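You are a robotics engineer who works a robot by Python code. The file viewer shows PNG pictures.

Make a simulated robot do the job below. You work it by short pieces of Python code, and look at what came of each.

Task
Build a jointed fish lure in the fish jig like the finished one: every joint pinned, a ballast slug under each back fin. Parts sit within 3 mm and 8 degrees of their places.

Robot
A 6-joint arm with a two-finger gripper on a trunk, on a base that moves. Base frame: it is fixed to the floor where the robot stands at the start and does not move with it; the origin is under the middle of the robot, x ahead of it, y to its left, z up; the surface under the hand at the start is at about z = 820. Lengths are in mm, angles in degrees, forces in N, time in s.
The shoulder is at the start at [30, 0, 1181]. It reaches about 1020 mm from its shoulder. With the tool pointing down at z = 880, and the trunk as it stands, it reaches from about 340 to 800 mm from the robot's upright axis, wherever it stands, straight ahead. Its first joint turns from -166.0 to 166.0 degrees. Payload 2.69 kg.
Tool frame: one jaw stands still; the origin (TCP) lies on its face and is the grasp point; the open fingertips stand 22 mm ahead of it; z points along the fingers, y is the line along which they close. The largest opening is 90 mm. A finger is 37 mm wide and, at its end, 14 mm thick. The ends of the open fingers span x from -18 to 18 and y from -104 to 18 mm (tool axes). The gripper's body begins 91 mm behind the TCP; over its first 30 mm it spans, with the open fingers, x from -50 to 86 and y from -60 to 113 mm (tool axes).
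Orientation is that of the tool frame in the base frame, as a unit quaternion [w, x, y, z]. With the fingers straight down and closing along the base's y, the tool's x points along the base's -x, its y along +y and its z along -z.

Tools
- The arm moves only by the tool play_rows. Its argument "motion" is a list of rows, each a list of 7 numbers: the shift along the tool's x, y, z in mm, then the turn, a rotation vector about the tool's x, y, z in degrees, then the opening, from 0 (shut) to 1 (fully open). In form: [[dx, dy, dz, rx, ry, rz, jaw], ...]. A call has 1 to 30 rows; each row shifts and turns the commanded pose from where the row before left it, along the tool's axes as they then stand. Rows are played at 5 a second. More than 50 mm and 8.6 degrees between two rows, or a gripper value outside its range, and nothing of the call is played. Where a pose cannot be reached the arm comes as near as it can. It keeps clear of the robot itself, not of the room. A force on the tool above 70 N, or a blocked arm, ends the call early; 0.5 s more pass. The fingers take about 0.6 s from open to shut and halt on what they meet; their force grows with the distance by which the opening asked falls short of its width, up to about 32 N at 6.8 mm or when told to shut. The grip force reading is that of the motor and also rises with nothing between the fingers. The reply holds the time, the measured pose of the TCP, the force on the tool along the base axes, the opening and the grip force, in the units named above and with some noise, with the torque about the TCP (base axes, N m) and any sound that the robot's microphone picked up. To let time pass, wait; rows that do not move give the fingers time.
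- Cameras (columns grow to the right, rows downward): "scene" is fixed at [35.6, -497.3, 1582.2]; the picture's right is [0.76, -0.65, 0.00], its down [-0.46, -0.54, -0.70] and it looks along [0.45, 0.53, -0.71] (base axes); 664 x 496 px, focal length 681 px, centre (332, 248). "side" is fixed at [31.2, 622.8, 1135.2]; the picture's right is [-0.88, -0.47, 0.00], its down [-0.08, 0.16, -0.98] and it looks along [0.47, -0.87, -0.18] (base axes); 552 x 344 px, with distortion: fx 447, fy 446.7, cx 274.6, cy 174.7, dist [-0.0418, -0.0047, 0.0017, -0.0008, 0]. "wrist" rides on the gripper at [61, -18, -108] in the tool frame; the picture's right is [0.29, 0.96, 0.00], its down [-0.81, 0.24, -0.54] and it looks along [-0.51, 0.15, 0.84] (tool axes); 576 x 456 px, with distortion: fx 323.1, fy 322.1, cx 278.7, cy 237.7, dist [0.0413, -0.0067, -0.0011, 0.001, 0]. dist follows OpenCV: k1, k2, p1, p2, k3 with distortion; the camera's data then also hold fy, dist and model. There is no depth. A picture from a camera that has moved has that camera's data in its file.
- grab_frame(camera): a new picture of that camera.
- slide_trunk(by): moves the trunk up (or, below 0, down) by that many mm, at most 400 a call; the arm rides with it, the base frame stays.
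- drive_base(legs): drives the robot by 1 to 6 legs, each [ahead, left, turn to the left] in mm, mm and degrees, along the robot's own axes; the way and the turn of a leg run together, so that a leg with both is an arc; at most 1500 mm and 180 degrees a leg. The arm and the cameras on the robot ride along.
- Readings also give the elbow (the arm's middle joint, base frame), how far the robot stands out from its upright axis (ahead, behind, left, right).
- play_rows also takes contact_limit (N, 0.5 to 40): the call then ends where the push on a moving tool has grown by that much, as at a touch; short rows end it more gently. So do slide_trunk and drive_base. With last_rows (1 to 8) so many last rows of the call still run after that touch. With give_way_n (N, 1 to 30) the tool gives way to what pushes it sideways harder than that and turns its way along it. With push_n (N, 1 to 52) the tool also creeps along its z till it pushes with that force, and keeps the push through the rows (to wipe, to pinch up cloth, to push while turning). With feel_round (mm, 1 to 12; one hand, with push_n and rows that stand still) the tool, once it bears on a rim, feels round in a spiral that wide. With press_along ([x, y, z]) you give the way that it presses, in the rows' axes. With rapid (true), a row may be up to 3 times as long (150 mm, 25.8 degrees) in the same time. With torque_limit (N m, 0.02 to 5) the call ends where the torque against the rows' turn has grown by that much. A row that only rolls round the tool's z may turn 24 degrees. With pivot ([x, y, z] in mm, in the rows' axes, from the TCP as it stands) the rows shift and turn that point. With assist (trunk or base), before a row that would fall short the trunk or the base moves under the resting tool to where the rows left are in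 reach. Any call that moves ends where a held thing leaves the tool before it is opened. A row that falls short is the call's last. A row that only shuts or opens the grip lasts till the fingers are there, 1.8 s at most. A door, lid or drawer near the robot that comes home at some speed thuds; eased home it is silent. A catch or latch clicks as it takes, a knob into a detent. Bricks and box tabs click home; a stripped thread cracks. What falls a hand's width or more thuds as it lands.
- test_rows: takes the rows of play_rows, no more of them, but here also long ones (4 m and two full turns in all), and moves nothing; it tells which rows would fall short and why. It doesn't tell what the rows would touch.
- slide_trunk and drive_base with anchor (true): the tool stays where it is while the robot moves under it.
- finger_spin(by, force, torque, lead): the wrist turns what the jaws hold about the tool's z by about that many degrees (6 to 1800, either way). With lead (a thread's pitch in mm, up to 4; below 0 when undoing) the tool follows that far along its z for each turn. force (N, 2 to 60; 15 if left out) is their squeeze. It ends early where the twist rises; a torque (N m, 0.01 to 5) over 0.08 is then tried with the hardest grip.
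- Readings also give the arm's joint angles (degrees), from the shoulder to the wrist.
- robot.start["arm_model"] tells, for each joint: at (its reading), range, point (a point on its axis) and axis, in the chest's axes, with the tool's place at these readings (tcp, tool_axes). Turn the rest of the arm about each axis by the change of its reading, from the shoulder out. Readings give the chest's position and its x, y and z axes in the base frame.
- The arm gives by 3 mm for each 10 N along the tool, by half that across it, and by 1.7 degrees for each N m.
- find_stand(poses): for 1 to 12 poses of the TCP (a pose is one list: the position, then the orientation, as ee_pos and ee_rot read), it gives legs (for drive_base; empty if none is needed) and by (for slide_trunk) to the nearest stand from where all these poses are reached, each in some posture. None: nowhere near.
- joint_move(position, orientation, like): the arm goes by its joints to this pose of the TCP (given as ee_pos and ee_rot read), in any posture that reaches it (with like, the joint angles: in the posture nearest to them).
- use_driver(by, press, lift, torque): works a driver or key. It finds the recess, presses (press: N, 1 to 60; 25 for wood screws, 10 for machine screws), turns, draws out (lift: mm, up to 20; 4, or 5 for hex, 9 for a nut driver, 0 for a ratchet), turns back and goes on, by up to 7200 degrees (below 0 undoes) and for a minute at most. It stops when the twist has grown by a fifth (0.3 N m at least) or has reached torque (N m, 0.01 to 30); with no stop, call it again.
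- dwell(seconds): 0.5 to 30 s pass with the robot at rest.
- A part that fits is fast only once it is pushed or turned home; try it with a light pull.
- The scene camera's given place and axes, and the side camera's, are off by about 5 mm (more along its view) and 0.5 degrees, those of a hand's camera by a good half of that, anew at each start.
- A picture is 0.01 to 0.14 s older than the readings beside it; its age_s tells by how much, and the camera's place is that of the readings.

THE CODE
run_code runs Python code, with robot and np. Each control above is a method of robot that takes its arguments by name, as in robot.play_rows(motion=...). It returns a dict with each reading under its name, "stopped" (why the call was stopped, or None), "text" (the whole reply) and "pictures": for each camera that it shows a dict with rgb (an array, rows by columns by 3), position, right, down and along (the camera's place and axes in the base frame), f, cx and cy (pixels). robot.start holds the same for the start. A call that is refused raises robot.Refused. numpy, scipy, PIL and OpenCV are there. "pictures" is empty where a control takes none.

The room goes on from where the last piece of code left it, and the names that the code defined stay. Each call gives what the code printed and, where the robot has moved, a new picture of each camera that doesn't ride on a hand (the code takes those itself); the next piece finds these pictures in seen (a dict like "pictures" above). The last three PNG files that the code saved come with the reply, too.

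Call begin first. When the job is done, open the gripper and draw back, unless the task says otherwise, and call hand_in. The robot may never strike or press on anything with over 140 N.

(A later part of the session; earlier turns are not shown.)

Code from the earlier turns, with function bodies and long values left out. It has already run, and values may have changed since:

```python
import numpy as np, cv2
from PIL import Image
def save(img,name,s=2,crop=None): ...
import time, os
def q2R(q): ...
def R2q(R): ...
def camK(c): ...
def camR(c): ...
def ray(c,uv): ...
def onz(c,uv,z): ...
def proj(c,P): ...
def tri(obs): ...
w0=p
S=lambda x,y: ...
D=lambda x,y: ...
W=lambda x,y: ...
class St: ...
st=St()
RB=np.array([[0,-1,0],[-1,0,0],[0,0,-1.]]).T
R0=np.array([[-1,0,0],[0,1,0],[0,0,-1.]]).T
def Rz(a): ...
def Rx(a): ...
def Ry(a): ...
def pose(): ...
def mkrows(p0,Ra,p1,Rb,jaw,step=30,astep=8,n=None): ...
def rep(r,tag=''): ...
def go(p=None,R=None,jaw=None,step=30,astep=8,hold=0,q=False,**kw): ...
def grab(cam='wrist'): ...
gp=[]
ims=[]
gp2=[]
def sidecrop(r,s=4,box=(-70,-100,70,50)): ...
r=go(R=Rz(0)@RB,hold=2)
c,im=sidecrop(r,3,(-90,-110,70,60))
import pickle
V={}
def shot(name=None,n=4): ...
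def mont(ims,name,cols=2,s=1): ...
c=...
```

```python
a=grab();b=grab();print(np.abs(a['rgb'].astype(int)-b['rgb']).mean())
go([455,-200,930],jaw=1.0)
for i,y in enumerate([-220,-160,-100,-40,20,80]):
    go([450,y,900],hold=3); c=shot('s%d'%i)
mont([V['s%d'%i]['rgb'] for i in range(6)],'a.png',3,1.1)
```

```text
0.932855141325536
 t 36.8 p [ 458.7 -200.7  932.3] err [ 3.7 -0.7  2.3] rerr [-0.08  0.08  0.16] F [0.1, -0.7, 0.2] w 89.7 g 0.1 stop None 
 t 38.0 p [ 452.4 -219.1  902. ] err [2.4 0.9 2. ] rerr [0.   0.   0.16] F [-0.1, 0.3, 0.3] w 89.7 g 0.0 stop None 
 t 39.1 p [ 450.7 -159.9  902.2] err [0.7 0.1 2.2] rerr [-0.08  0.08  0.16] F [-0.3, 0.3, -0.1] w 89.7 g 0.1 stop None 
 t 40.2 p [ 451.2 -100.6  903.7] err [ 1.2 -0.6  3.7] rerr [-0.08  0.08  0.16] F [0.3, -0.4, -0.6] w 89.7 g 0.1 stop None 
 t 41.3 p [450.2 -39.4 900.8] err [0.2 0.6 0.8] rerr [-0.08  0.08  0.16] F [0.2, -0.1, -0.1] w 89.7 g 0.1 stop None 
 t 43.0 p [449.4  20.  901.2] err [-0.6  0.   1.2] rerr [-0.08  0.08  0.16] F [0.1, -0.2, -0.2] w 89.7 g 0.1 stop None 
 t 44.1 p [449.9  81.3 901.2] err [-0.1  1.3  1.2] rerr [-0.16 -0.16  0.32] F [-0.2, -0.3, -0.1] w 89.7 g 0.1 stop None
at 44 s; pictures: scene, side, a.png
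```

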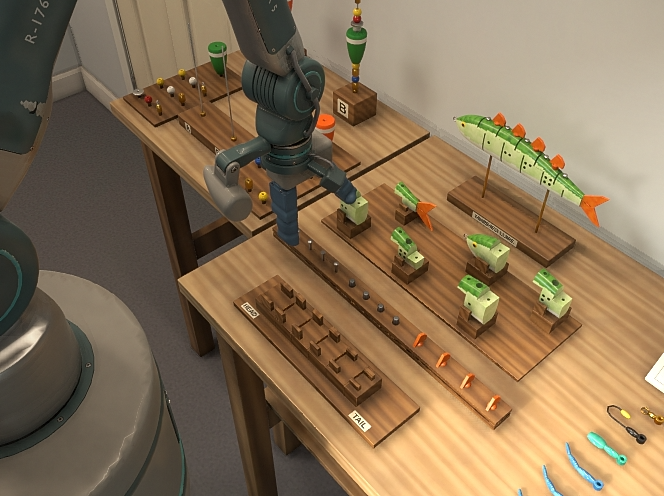

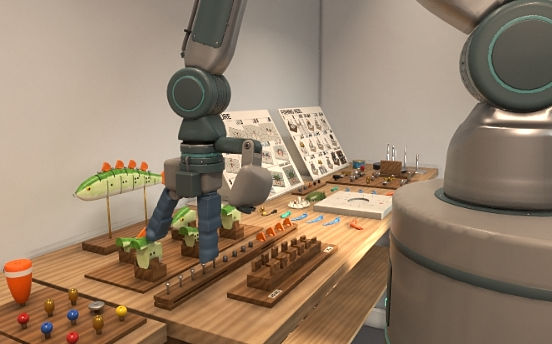

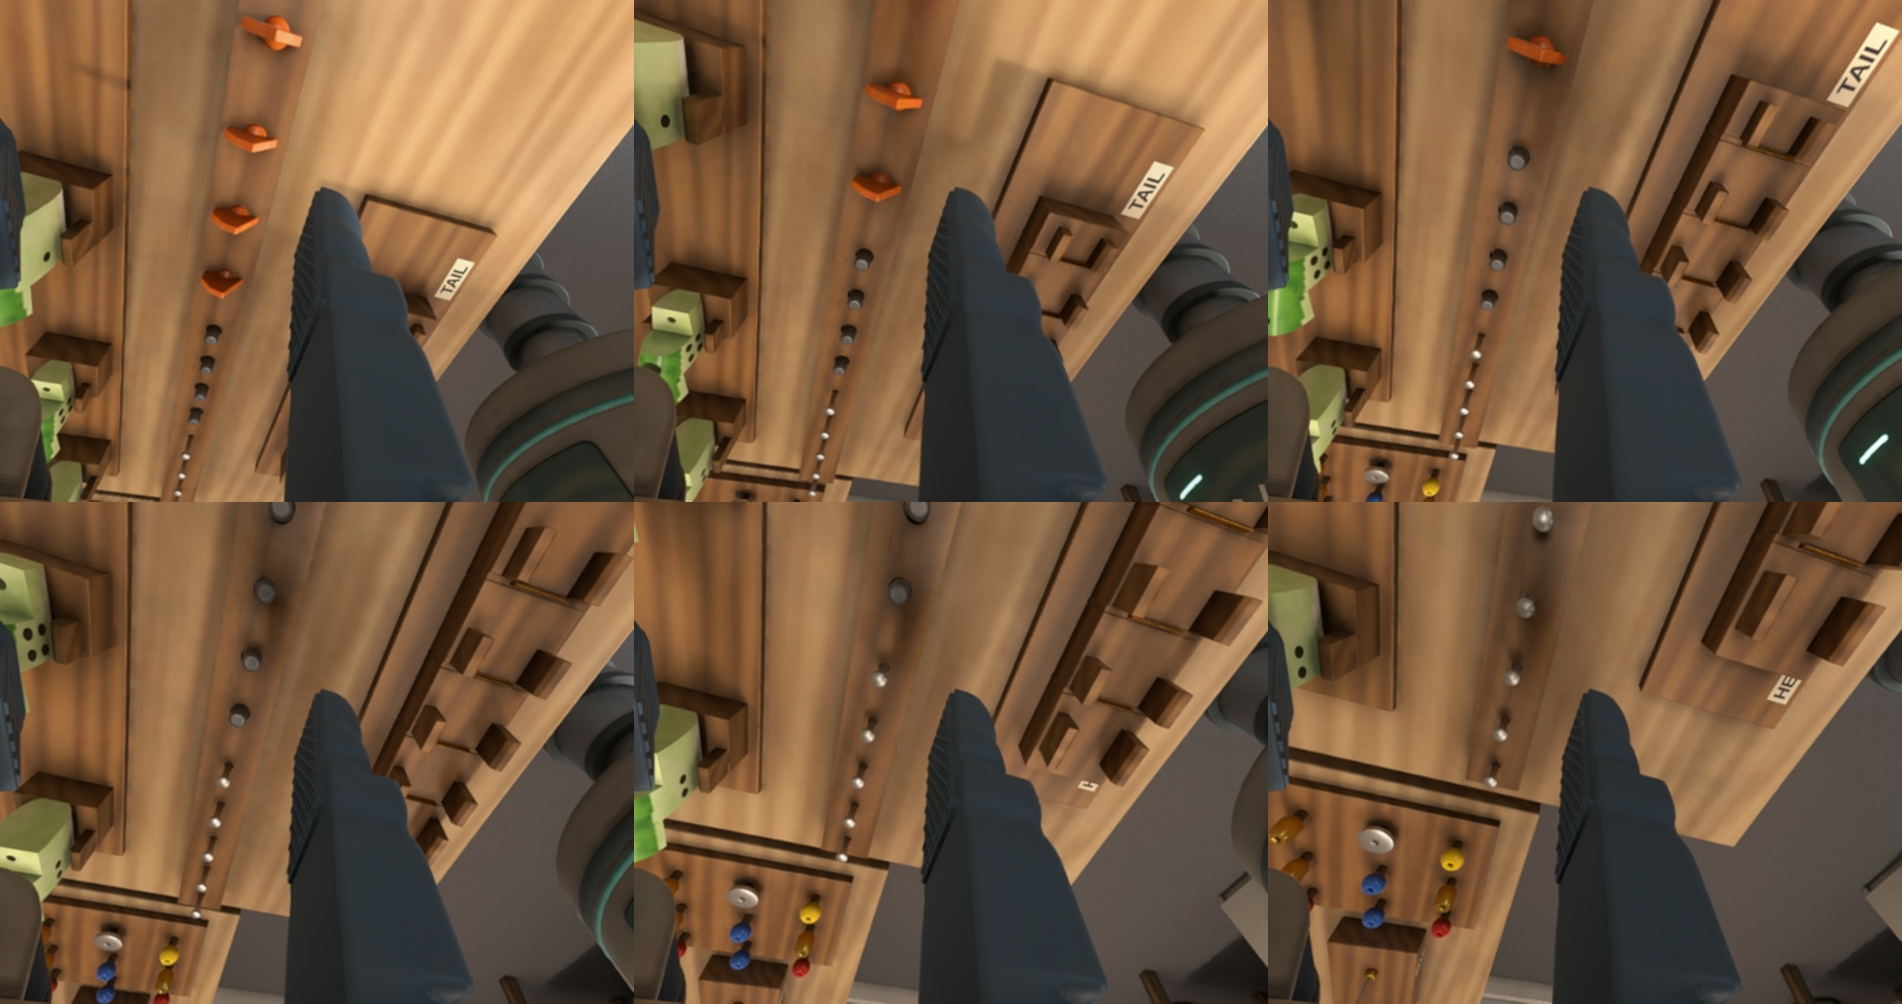

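```python
go([450,80,950])
for i,y in enumerate([70,0,-60,-120,-180]):
    go([535,y,945],hold=3); c=shot('a%d'%i)
mont([V['a%d'%i]['rgb'] for i in range(5)],'a.png',3,1.1)
go([600,-180,965],jaw=0.7)
for i,y in enumerate([-200,-140,-80,-20,40]):
    go([615,y,955],hold=3); c=shot('b%d'%i)
mont([V['b%d'%i]['rgb'] for i in range(5)],'b.png',3,1.1)
```

```text
t 45.0 p [449.2  81.6 950.7] err [-0.8  1.6  0.7] rerr [-0.08 -0.08  0.32] F [0.2, -1.2, -0.5] w 89.7 g 0.0 stop None 
 t 46.2 p [533.5  70.3 945.8] err [-1.5  0.3  0.8] rerr [-0.08 -0.08  0.32] F [0.0, -0.5, 0.5] w 89.7 g 0.1 stop None 
 t 47.5 p [534.4  -0.7 948.4] err [-0.6 -0.7  3.4] rerr [-0.08 -0.08  0.32] F [0.2, 0.4, 0.5] w 89.7 g 0.0 stop None 
 t 48.6 p [534.4 -61.8 946.2] err [-0.6 -1.8  1.2] rerr [ 0.   -0.16  0.16] F [0.3, -0.6, -0.3] w 89.7 g 0.0 stop None 
 t 50.4 p [ 533.7 -118.9  945.9] err [-1.3  1.1  0.9] rerr [-0.16 -0.16  0.16] F [-0.4, 0.1, -0.3] w 89.7 g 0.1 stop None 
 t 51.4 p [ 536. -179.  947.] err [1. 1. 2.] rerr [ 0.   -0.16  0.16] F [0.4, 0.0, -0.8] w 89.7 g 0.1 stop None 
 t 52.5 p [ 599.1 -180.2  966.2] err [-0.9 -0.2  1.2] rerr [0.08 0.24 0.16] F [0.1, -0.2, 0.6] w 62.9 g 0.0 stop None 
 t 53.5 p [ 615.5 -198.4  955.5] err [0.5 1.6 0.5] rerr [0.   0.   0.32] F [-0.4, 0.2, 0.2] w 62.9 g 0.0 stop None 
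 t 54.6 p [ 613.7 -137.5  956.2] err [-1.3  2.5  1.2] rerr [0.   0.   0.32] F [-0.8, 0.7, 0.0] w 62.9 g 0.0 stop None 
 t 55.7 p [613.3 -78.8 957.5] err [-1.7  1.2  2.5] rerr [0.   0.   0.32] F [-0.8, 0.2, 1.5] w 62.9 g 0.1 stop None 
 t 56.8 p [613.4 -18.5 957.6] err [-1.6  1.5  2.6] rerr [-0.16  0.    0.32] F [0.5, -0.7, 0.1] w 62.9 g 0.2 stop None 
 t 58.4 p [612.2  39.8 957. ] err [-2.8 -0.2  2. ] rerr [0.   0.   0.32] F [0.6, 0.4, -0.6] w 62.9 g 0.2 stop None
at 58 s; pictures: scene, side, a.png, b.png
```

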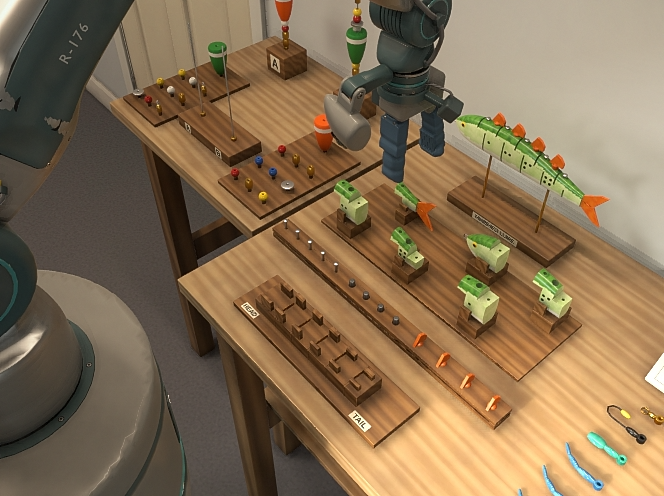

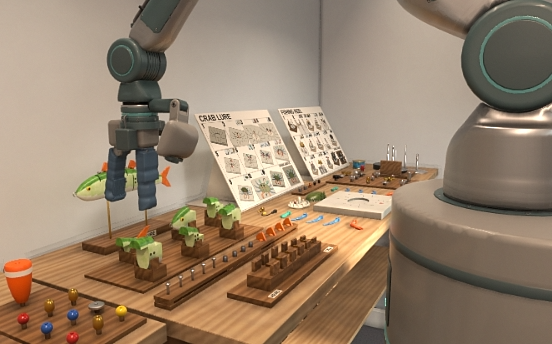

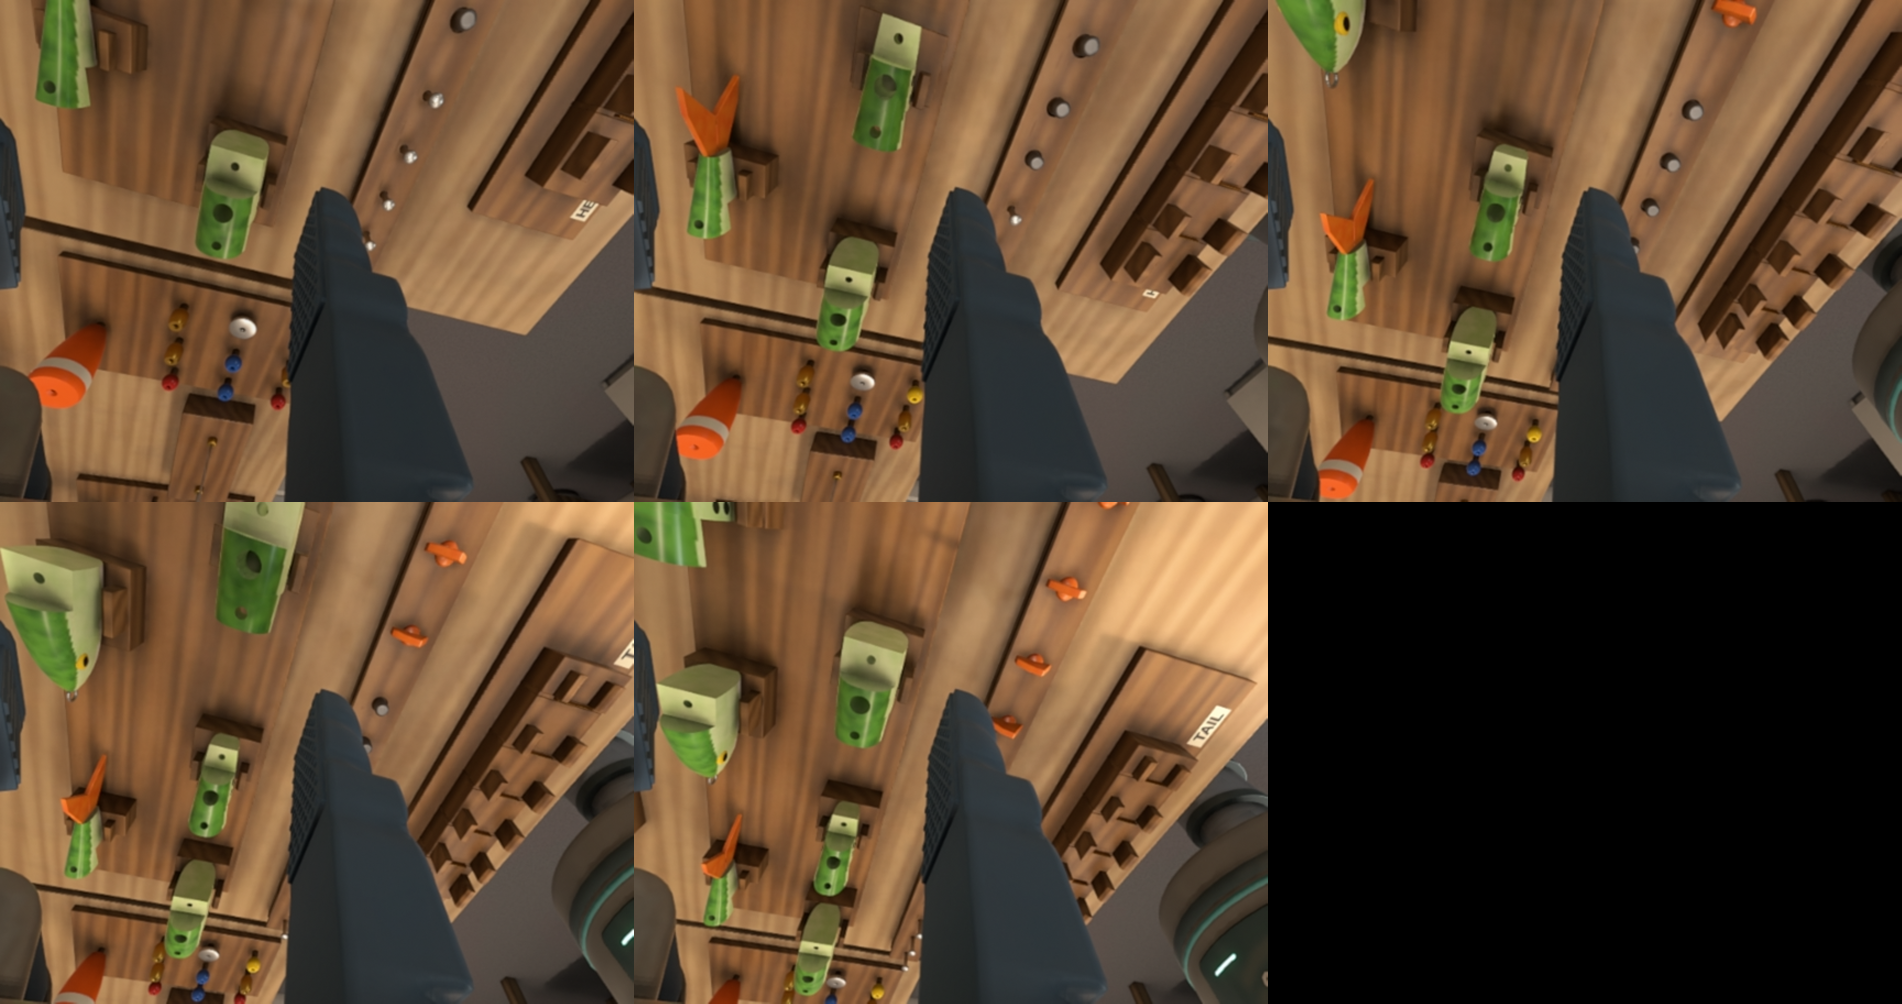

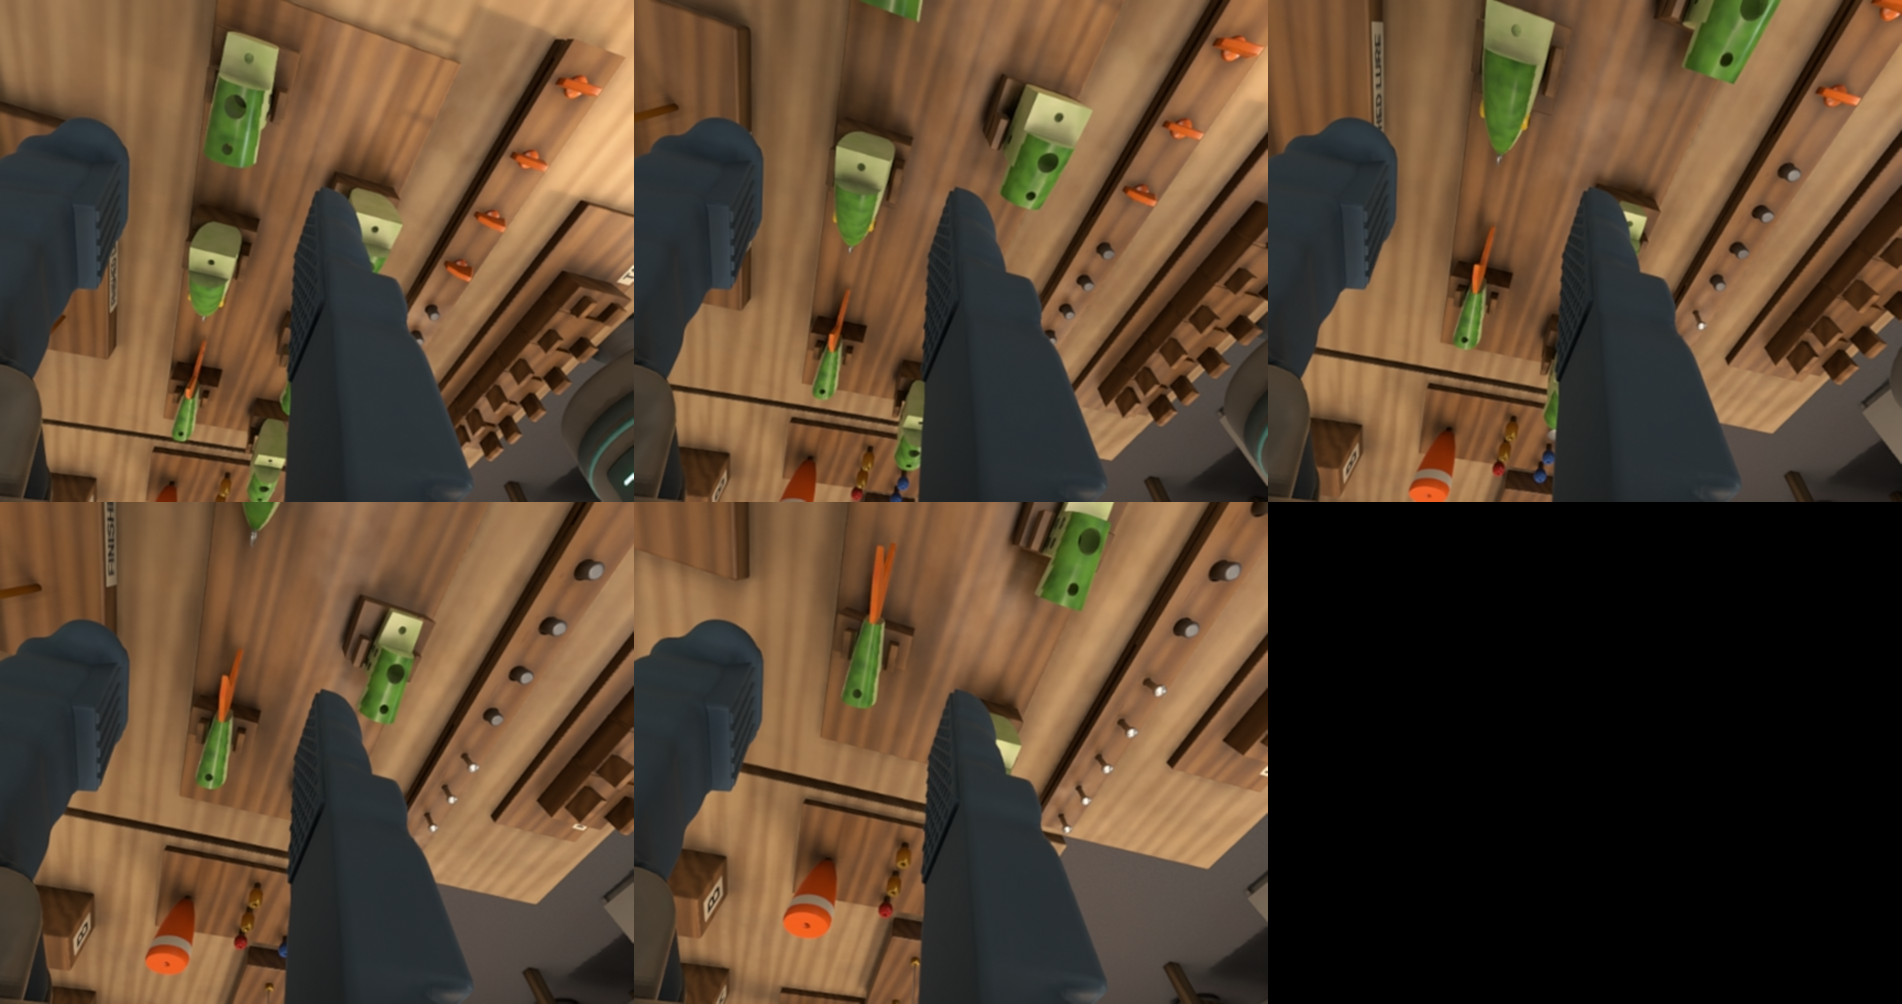

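```python
go([580,0,1020])
go([580,0,1020],R0,jaw=1.0)
Rt=Ry(-45)@R0; print(Rt)
go([640,0,1000],Rt)
for i,(x,y,z) in enumerate([(690,10,985),(690,-50,985),(690,-110,985)]):
    go([x,y,z],hold=3); c=shot('f%d'%i)
mont([V['f%d'%i]['rgb'][::-1,::-1] for i in range(3)],'a.png',2,1.6)
```

```text
t 59.5 p [ 577.8   -1.  1021.5] err [-2.2 -1.   1.5] rerr [ 0.08 -0.08  0.32] F [0.1, -0.5, 0.3] w 62.9 g 0.2 stop None 
 t 62.4 p [ 577.9    0.5 1022.2] err [-2.1  0.5  2.2] rerr [ 0.11  0.   -0.11] F [-0.4, -0.1, 0.7] w 90.0 g 0.1 stop None 
[[-0.71  0.    0.71]
 [ 0.    1.    0.  ]
 [-0.71  0.   -0.71]]
 t 64.1 p [ 639.    -0.5 1002.5] err [-1.  -0.5  2.5] rerr [ 0.02 -0.03  0.26] F [0.1, 0.5, 0.1] w 90.0 g 0.1 stop None 
 t 65.1 p [689.6   9.7 987.7] err [-0.4 -0.3  2.7] rerr [ 0.04 -0.03  0.51] F [-0.4, 0.7, 0.6] w 90.0 g 0.1 stop None 
 t 66.2 p [687.2 -50.8 988.5] err [-2.8 -0.8  3.5] rerr [ 0.02 -0.03  0.26] F [-0.1, 0.0, -0.9] w 90.0 g 0.0 stop None 
 t 67.9 p [ 689.8 -110.8  989.8] err [-0.2 -0.8  4.8] rerr [ 0.02 -0.03  0.26] F [0.1, -0.4, -0.4] w 90.0 g 0.0 stop None
at 68 s; pictures: scene, side, a.png
```

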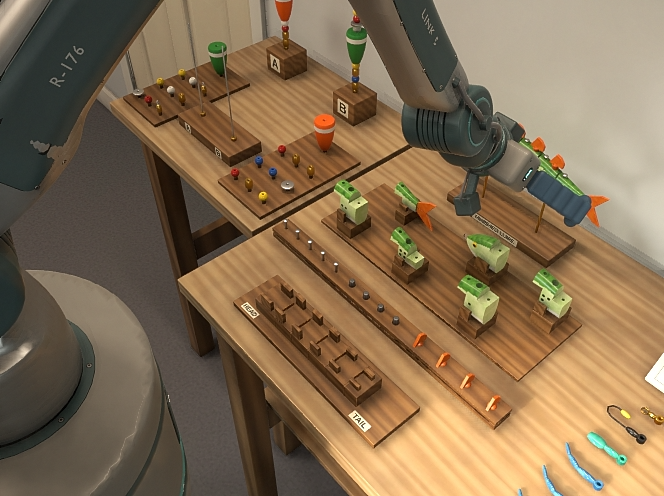

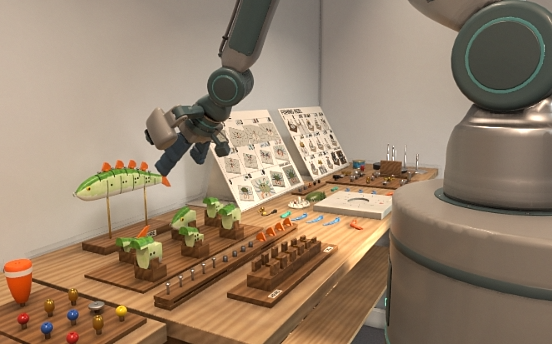

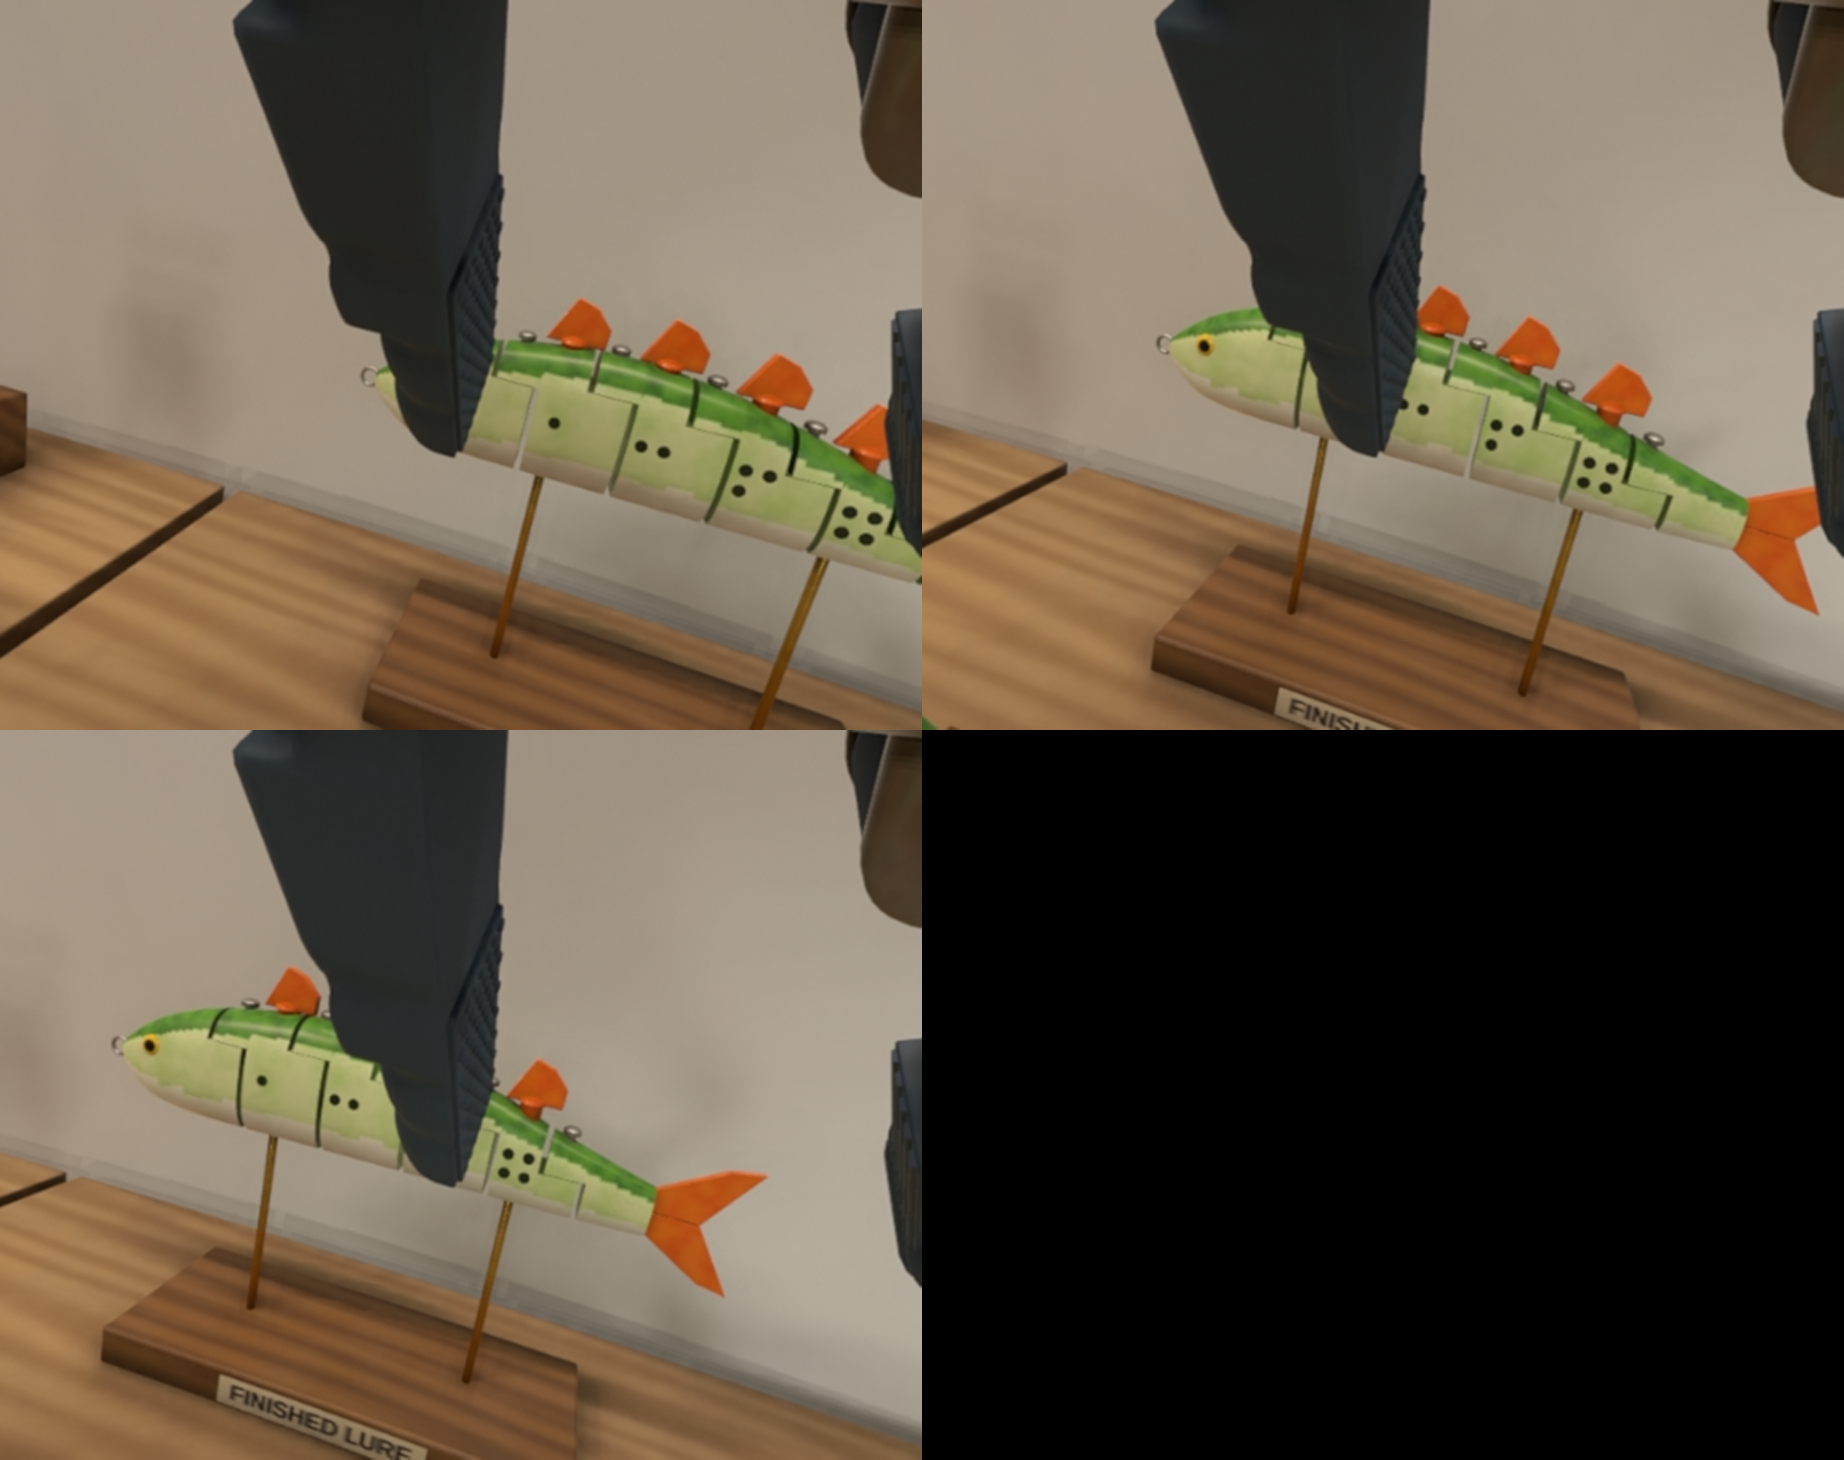

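```python
for i,(x,y,z) in enumerate([(690,-40,1030),(690,20,1030)]):
    go([x,y,z],hold=3); c=shot('f%d'%(i+3))
go([600,20,1000])
for i,(x,y,z) in enumerate([(590,30,945),(590,-70,945),(590,-150,945),(520,-150,935),(520,-20,935),(520,90,935)]):
    go([x,y,z],hold=3); c=shot('g%d'%i)
mont([V['f%d'%i]['rgb'][::-1,::-1] for i in (3,4)],'a.png',2,1.6)
mont([V['g%d'%i]['rgb'][::-1,::-1] for i in range(6)],'b.png',3,1.1)
```

```text
t 69.6 p [ 688.4  -38.7 1031.7] err [-1.6  1.3  1.7] rerr [ 0.02 -0.03  0.26] F [-0.5, -0.4, 0.5] w 90.0 g 0.0 stop None 
 t 70.7 p [ 689.6   21.8 1032.8] err [-0.4  1.8  2.8] rerr [ 0.02 -0.03  0.26] F [0.6, 0.2, -0.3] w 90.0 g 0.1 stop None 
 t 72.0 p [ 599.    23.1 1002.4] err [-1.   3.1  2.4] rerr [ 0.02 -0.18  0.26] F [0.4, 0.1, 0.1] w 90.0 g 0.0 stop None 
 t 73.1 p [589.4  32.1 946.6] err [-0.6  2.1  1.6] rerr [ 0.04 -0.18  0.51] F [-0.9, -0.3, -0.2] w 90.0 g 0.0 stop None 
 t 74.6 p [590.3 -70.3 944.6] err [ 0.3 -0.3 -0.4] rerr [ 0.19 -0.03  0.45] F [-0.1, -0.8, 0.4] w 90.0 g 0.0 stop None 
 t 76.8 p [ 589.  -148.6  945.5] err [-1.   1.4  0.5] rerr [ 0.19 -0.03  0.45] F [1.5, 0.2, 0.3] w 90.0 g 0.1 stop None 
 t 78.1 p [ 519.9 -150.   937.3] err [-0.1  0.   2.3] rerr [ 0.19 -0.03  0.45] F [-0.2, 0.7, 1.3] w 90.0 g 0.0 stop None 
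 t 80.4 p [518.5 -19.2 938.7] err [-1.5  0.8  3.7] rerr [ 0.08 -0.03  0.41] F [-0.5, 0.4, 0.6] w 90.0 g 0.0 stop None 
 t 81.9 p [517.   92.  937.3] err [-3.   2.   2.3] rerr [-0.13 -0.03  0.32] F [-0.9, 0.4, 0.1] w 90.0 g 0.1 stop None
at 82 s; pictures: scene, side, a.png, b.png
```

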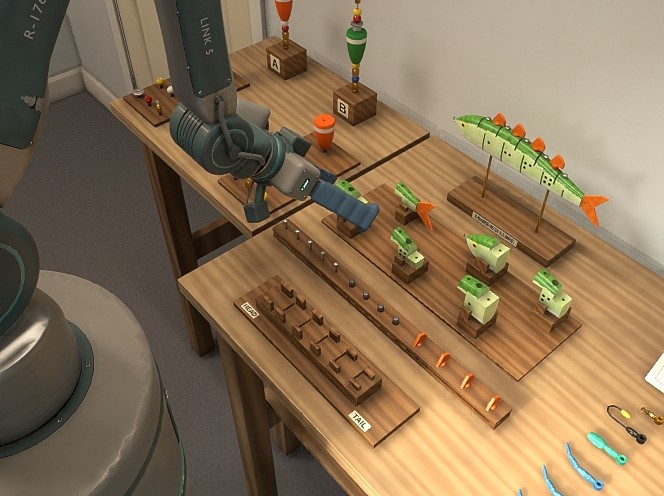

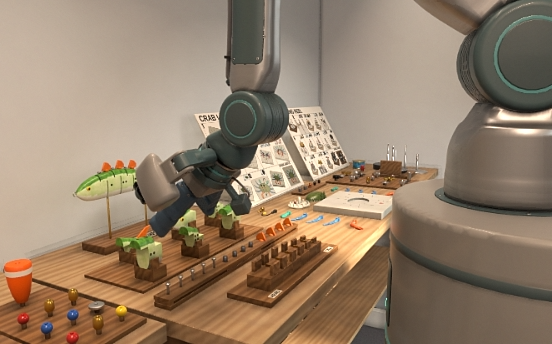

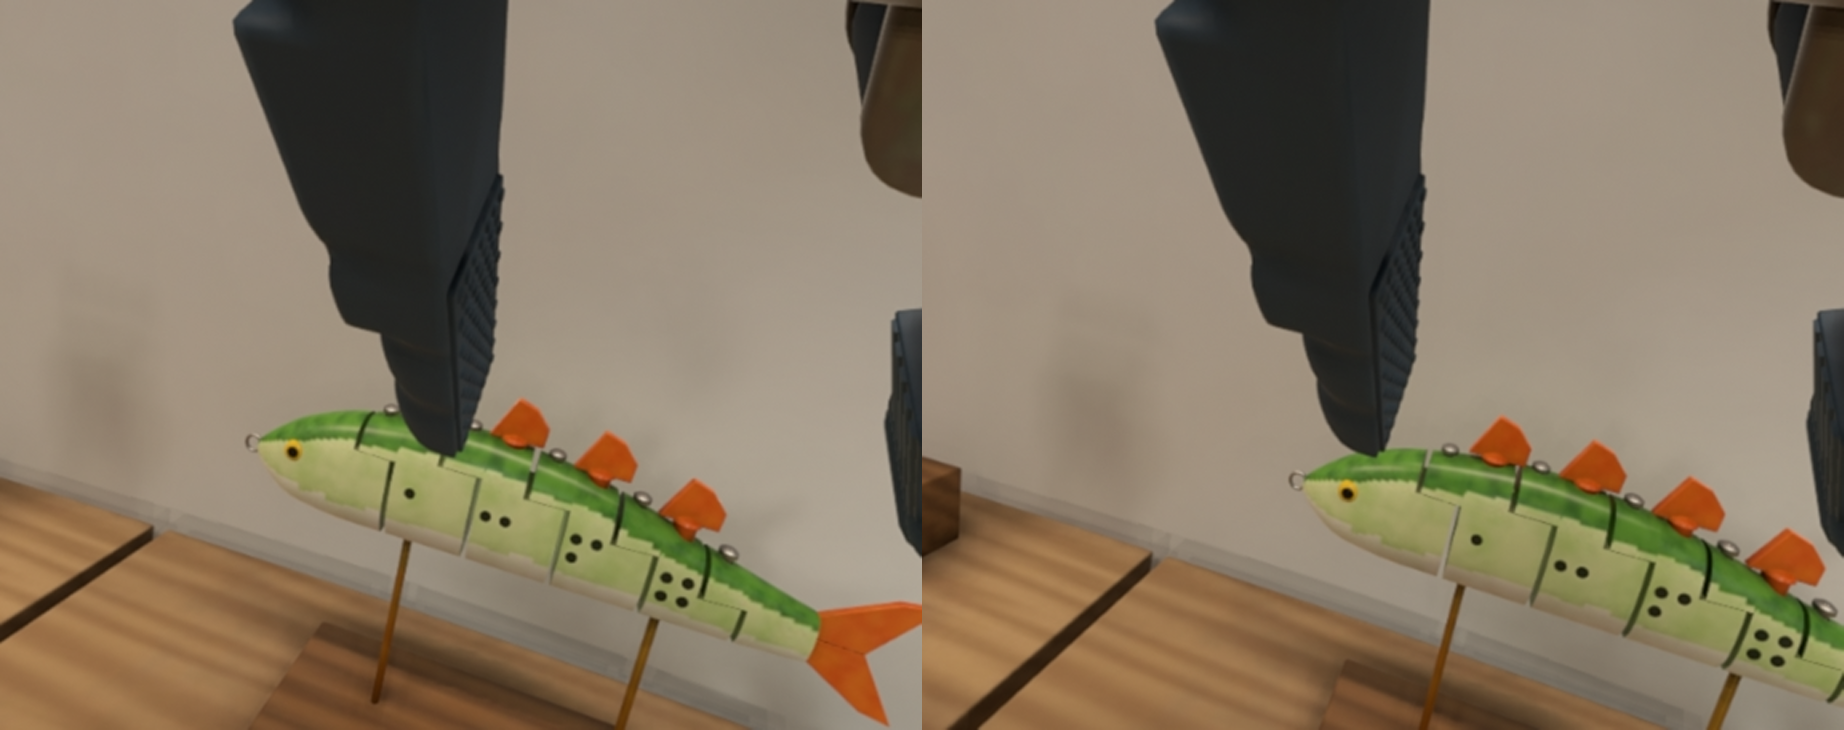

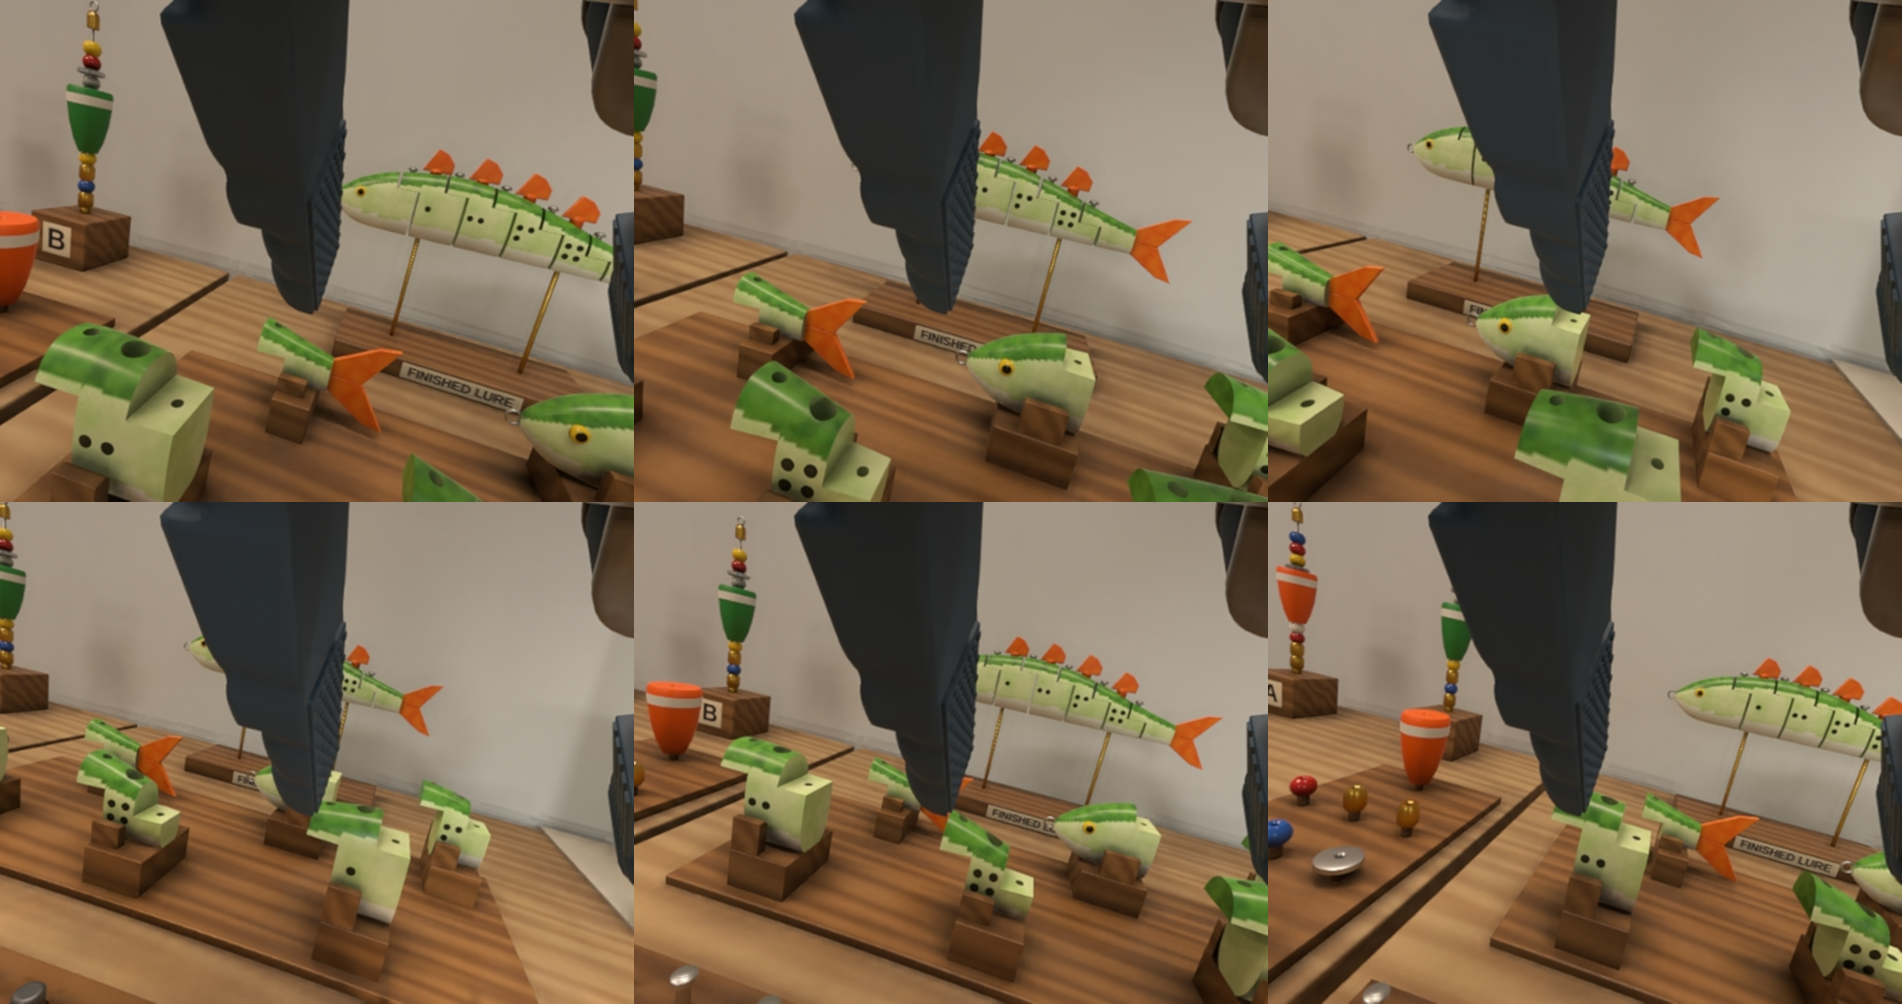

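```python
Rt=Ry(-30)@R0
print(robot.test_rows(motion=mkrows(st.cp,st.cR,np.array([470,80,900.]),Rt,1,n=2))['text'])
go([490,80,935],Rt)
for i,(x,y,z) in enumerate([(475,80,900),(475,0,900),(475,-80,900),(475,-170,900)]):
    go([x,y,z],hold=3); c=shot('h%d'%i)
go([475,-170,930])
Rt=Ry(-15)@R0
go([400,-110,930],Rt)
for i,(x,y,z) in enumerate([(390,-110,915),(390,-10,915)]):
    go([x,y,z],hold=3); c=shot('h%d'%(i+4))
mont([V['h%d'%i]['rgb'][::-1,::-1] for i in range(6)],'b.png',3,1.1)
```

```text
every row is in reach
 t 83.4 p [487.   79.1 937.3] err [-3.  -0.9  2.3] rerr [-0.09 -0.13  0.33] F [0.3, 0.2, 0.1] w 90.0 g 0.2 stop None 
 t 84.5 p [472.2  79.3 902.3] err [-2.8 -0.7  2.3] rerr [-0.09 -0.13  0.33] F [0.3, 0.0, -0.4] w 90.0 g 0.0 stop None 
 t 85.8 p [475.7  -1.4 901.7] err [ 0.7 -1.4  1.7] rerr [-0.09 -0.13  0.33] F [-0.9, -0.4, -0.2] w 90.0 g 0.1 stop None 
 t 87.7 p [473.7 -81.  903.4] err [-1.3 -1.   3.4] rerr [-0.09 -0.13  0.33] F [0.2, 0.3, 0.4] w 90.0 g 0.1 stop None 
 t 89.0 p [ 473.3 -170.4  902.2] err [-1.7 -0.4  2.2] rerr [ 0.05 -0.13  0.25] F [0.4, 0.4, 1.1] w 90.0 g 0.0 stop None 
 t 89.7 p [ 475.5 -169.5  932.8] err [0.5 0.5 2.8] rerr [-0.06 -0.02  0.22] F [-0.2, 0.5, 0.3] w 90.0 g 0.1 stop None 
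 t 91.0 p [ 401.3 -108.   930.2] err [1.3 2.  0.2] rerr [-0.01 -0.4   0.11] F [0.2, 0.1, 0.3] w 90.0 g 0.2 stop None 
 t 91.9 p [ 389.8 -107.7  916.4] err [-0.2  2.3  1.4] rerr [-0.01 -0.4   0.11] F [-0.2, 0.7, 0.3] w 90.0 g 0.2 stop None 
 t 93.7 p [389.8 -10.9 916.6] err [-0.2 -0.9  1.6] rerr [0.11 0.3  0.01] F [-0.3, 0.8, -0.5] w 90.0 g 0.0 stop None
at 94 s; pictures: scene, side, b.png
```

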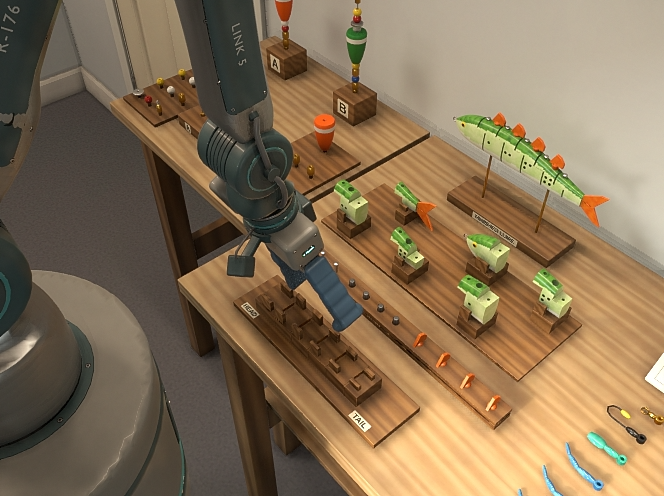

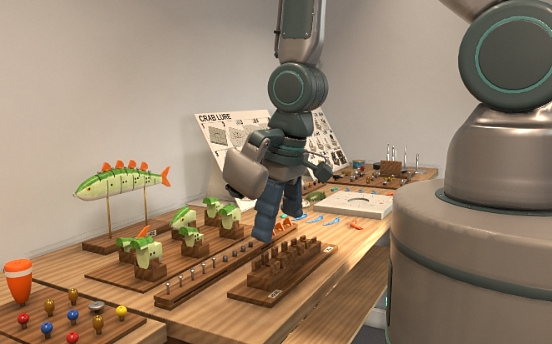

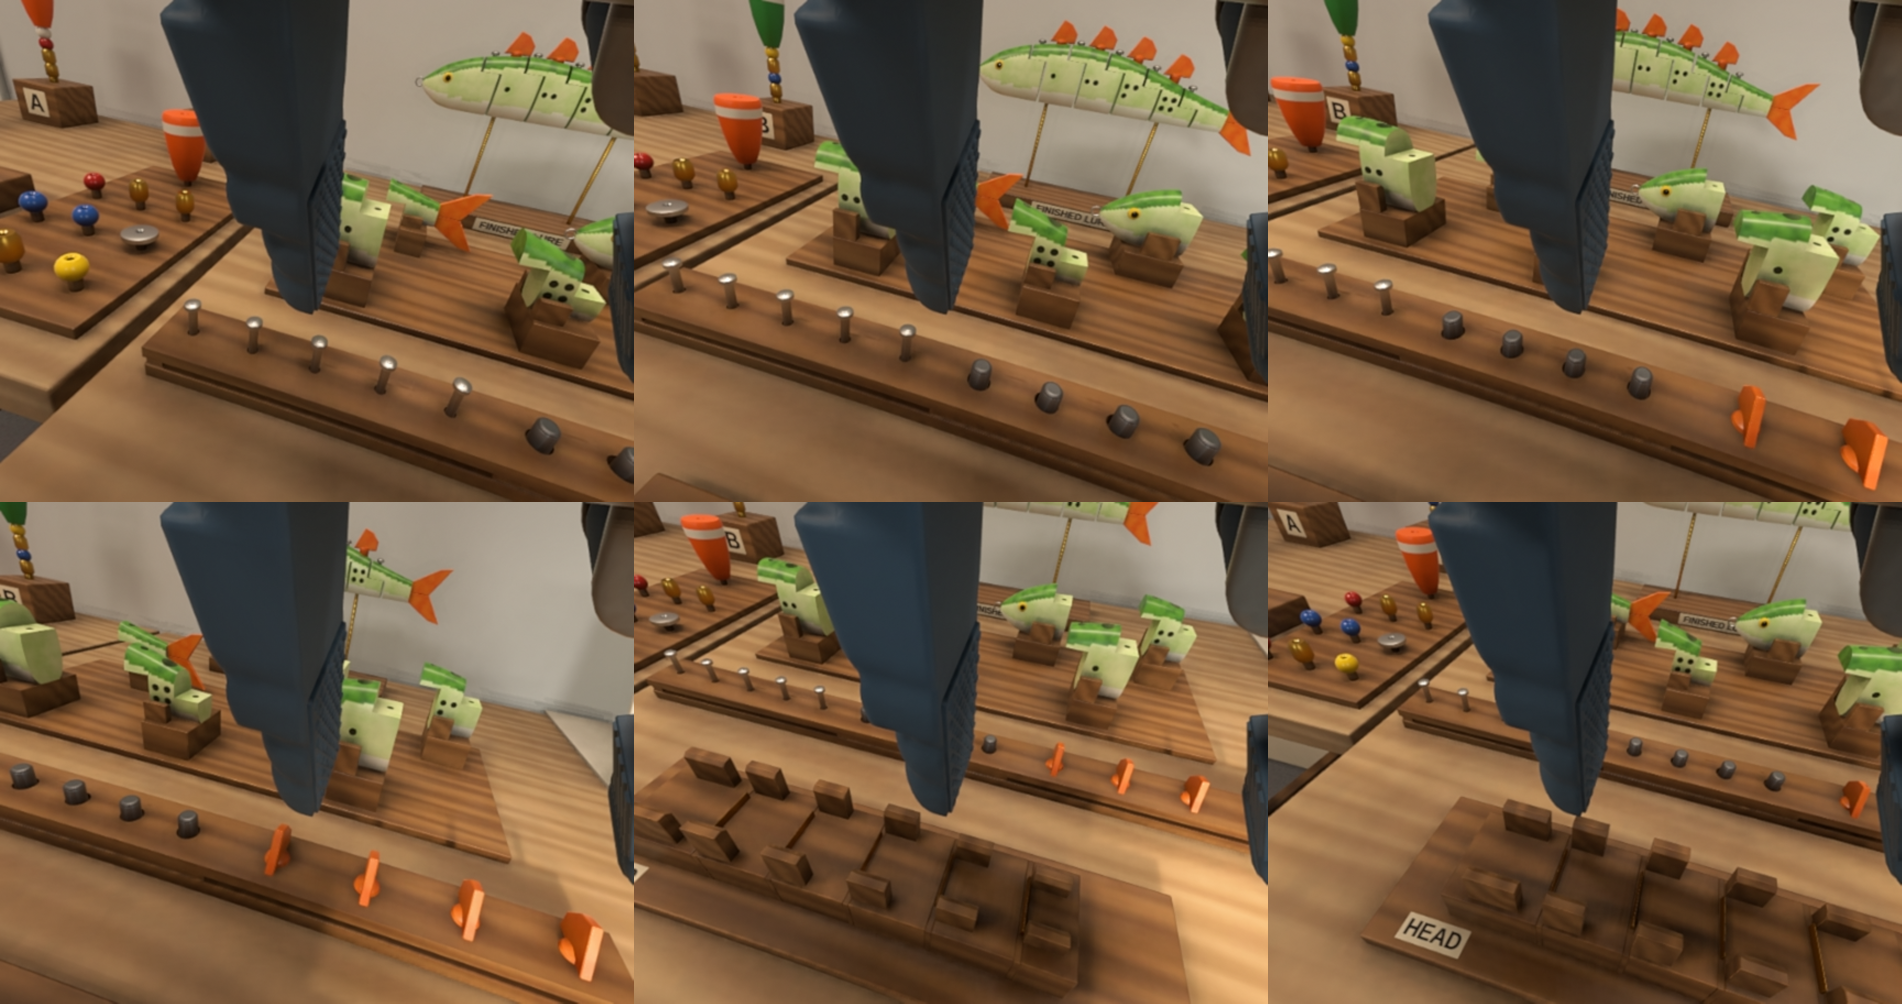

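```python
pickle.dump(V,open('V.pkl','wb'))
print(os.cpu_count())
# nominal hand-eye
c=w0; Rt0=q2R(robot.start['ee_rot'])
for k in ['j0','s2','f1','h2']:
    c=V[k];R=q2R(c['ee_rot']); print(k,R.T@(c['position']-c['ee_pos']), np.round(R.T@camR(c),4).tolist())
sift=cv2.SIFT_create(nfeatures=1500,contrastThreshold=0.012)
def gmask(c):
    m=np.full((456,576),255,np.uint8)
    cv2.fillPoly(m,[np.array([[285,162],[315,168],[340,235],[372,250],[385,310],[440,440],[440,456],[252,456],[254,270],[268,205]])],0)
    j=c['jaw']; xr=int(30+(1-j)*300)
    cv2.fillPoly(m,[np.array([[0,90],[xr,95],[xr+5,200],[xr-5,275],[max(xr-60,50),340],[55,456],[0,456]])],0)
    return m
FE={}
def feats(k):
    c=V[k];g=cv2.cvtColor(c['rgb'],cv2.COLOR_RGB2GRAY)
    kp,de=sift.detectAndCompute(g,gmask(c))
    de=np.sqrt(de/(de.sum(1,keepdims=True)+1e-6))
    uv=np.array([x.pt for x in kp])-0.25;K,d=camK(c)
    n=cv2.undistortPoints(uv.reshape(-1,1,2),K,d).reshape(-1,2)
    FE[k]=(uv,n,de.astype(np.float32),np.array([x.size for x in kp]))
for k in V: feats(k)
print({k:len(FE[k][0]) for k in FE})
```

```text
2
j0 [  61.35  -18.23 -106.75] [[0.2878, -0.8091, -0.5124], [0.9577, 0.2425, 0.155], [-0.0012, -0.5353, 0.8446]]
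s2 [  61.8   -17.87 -106.74] [[0.288, -0.8092, -0.5121], [0.9576, 0.2442, 0.1528], [0.0014, -0.5344, 0.8452]]
f1 [  60.32  -18.87 -105.1 ] [[0.2887, -0.8081, -0.5134], [0.9574, 0.2424, 0.1568], [-0.0022, -0.5368, 0.8437]]
h2 [  59.9   -17.69 -105.38] [[0.2886, -0.8075, -0.5144], [0.9574, 0.2436, 0.1547], [0.0004, -0.5372, 0.8435]]
{'j0': 465, 'j1': 588, 'j2': 638, 'j3': 590, 's0': 479, 's1': 577, 's2': 609, 's3': 568, 's4': 544, 's5': 509, 'a0': 657, 'a1': 818, 'a2': 891, 'a3': 959, 'a4': 1000, 'b0': 889, 'b1': 852, 'b2': 800, 'b3': 702, 'b4': 666, 'f0': 447, 'f1': 450, 'f2': 472, 'f3': 452, 'f4': 407, 'g0': 953, 'g1': 788, 'g2': 659, 'g3': 721, 'g4': 1013, 'g5': 1064, 'h0': 938, 'h1': 1035, 'h2': 1022, 'h3': 866, 'h4': 1217, 'h5': 1121}
at 94 s; pictures: none, as the robot has not moved
```

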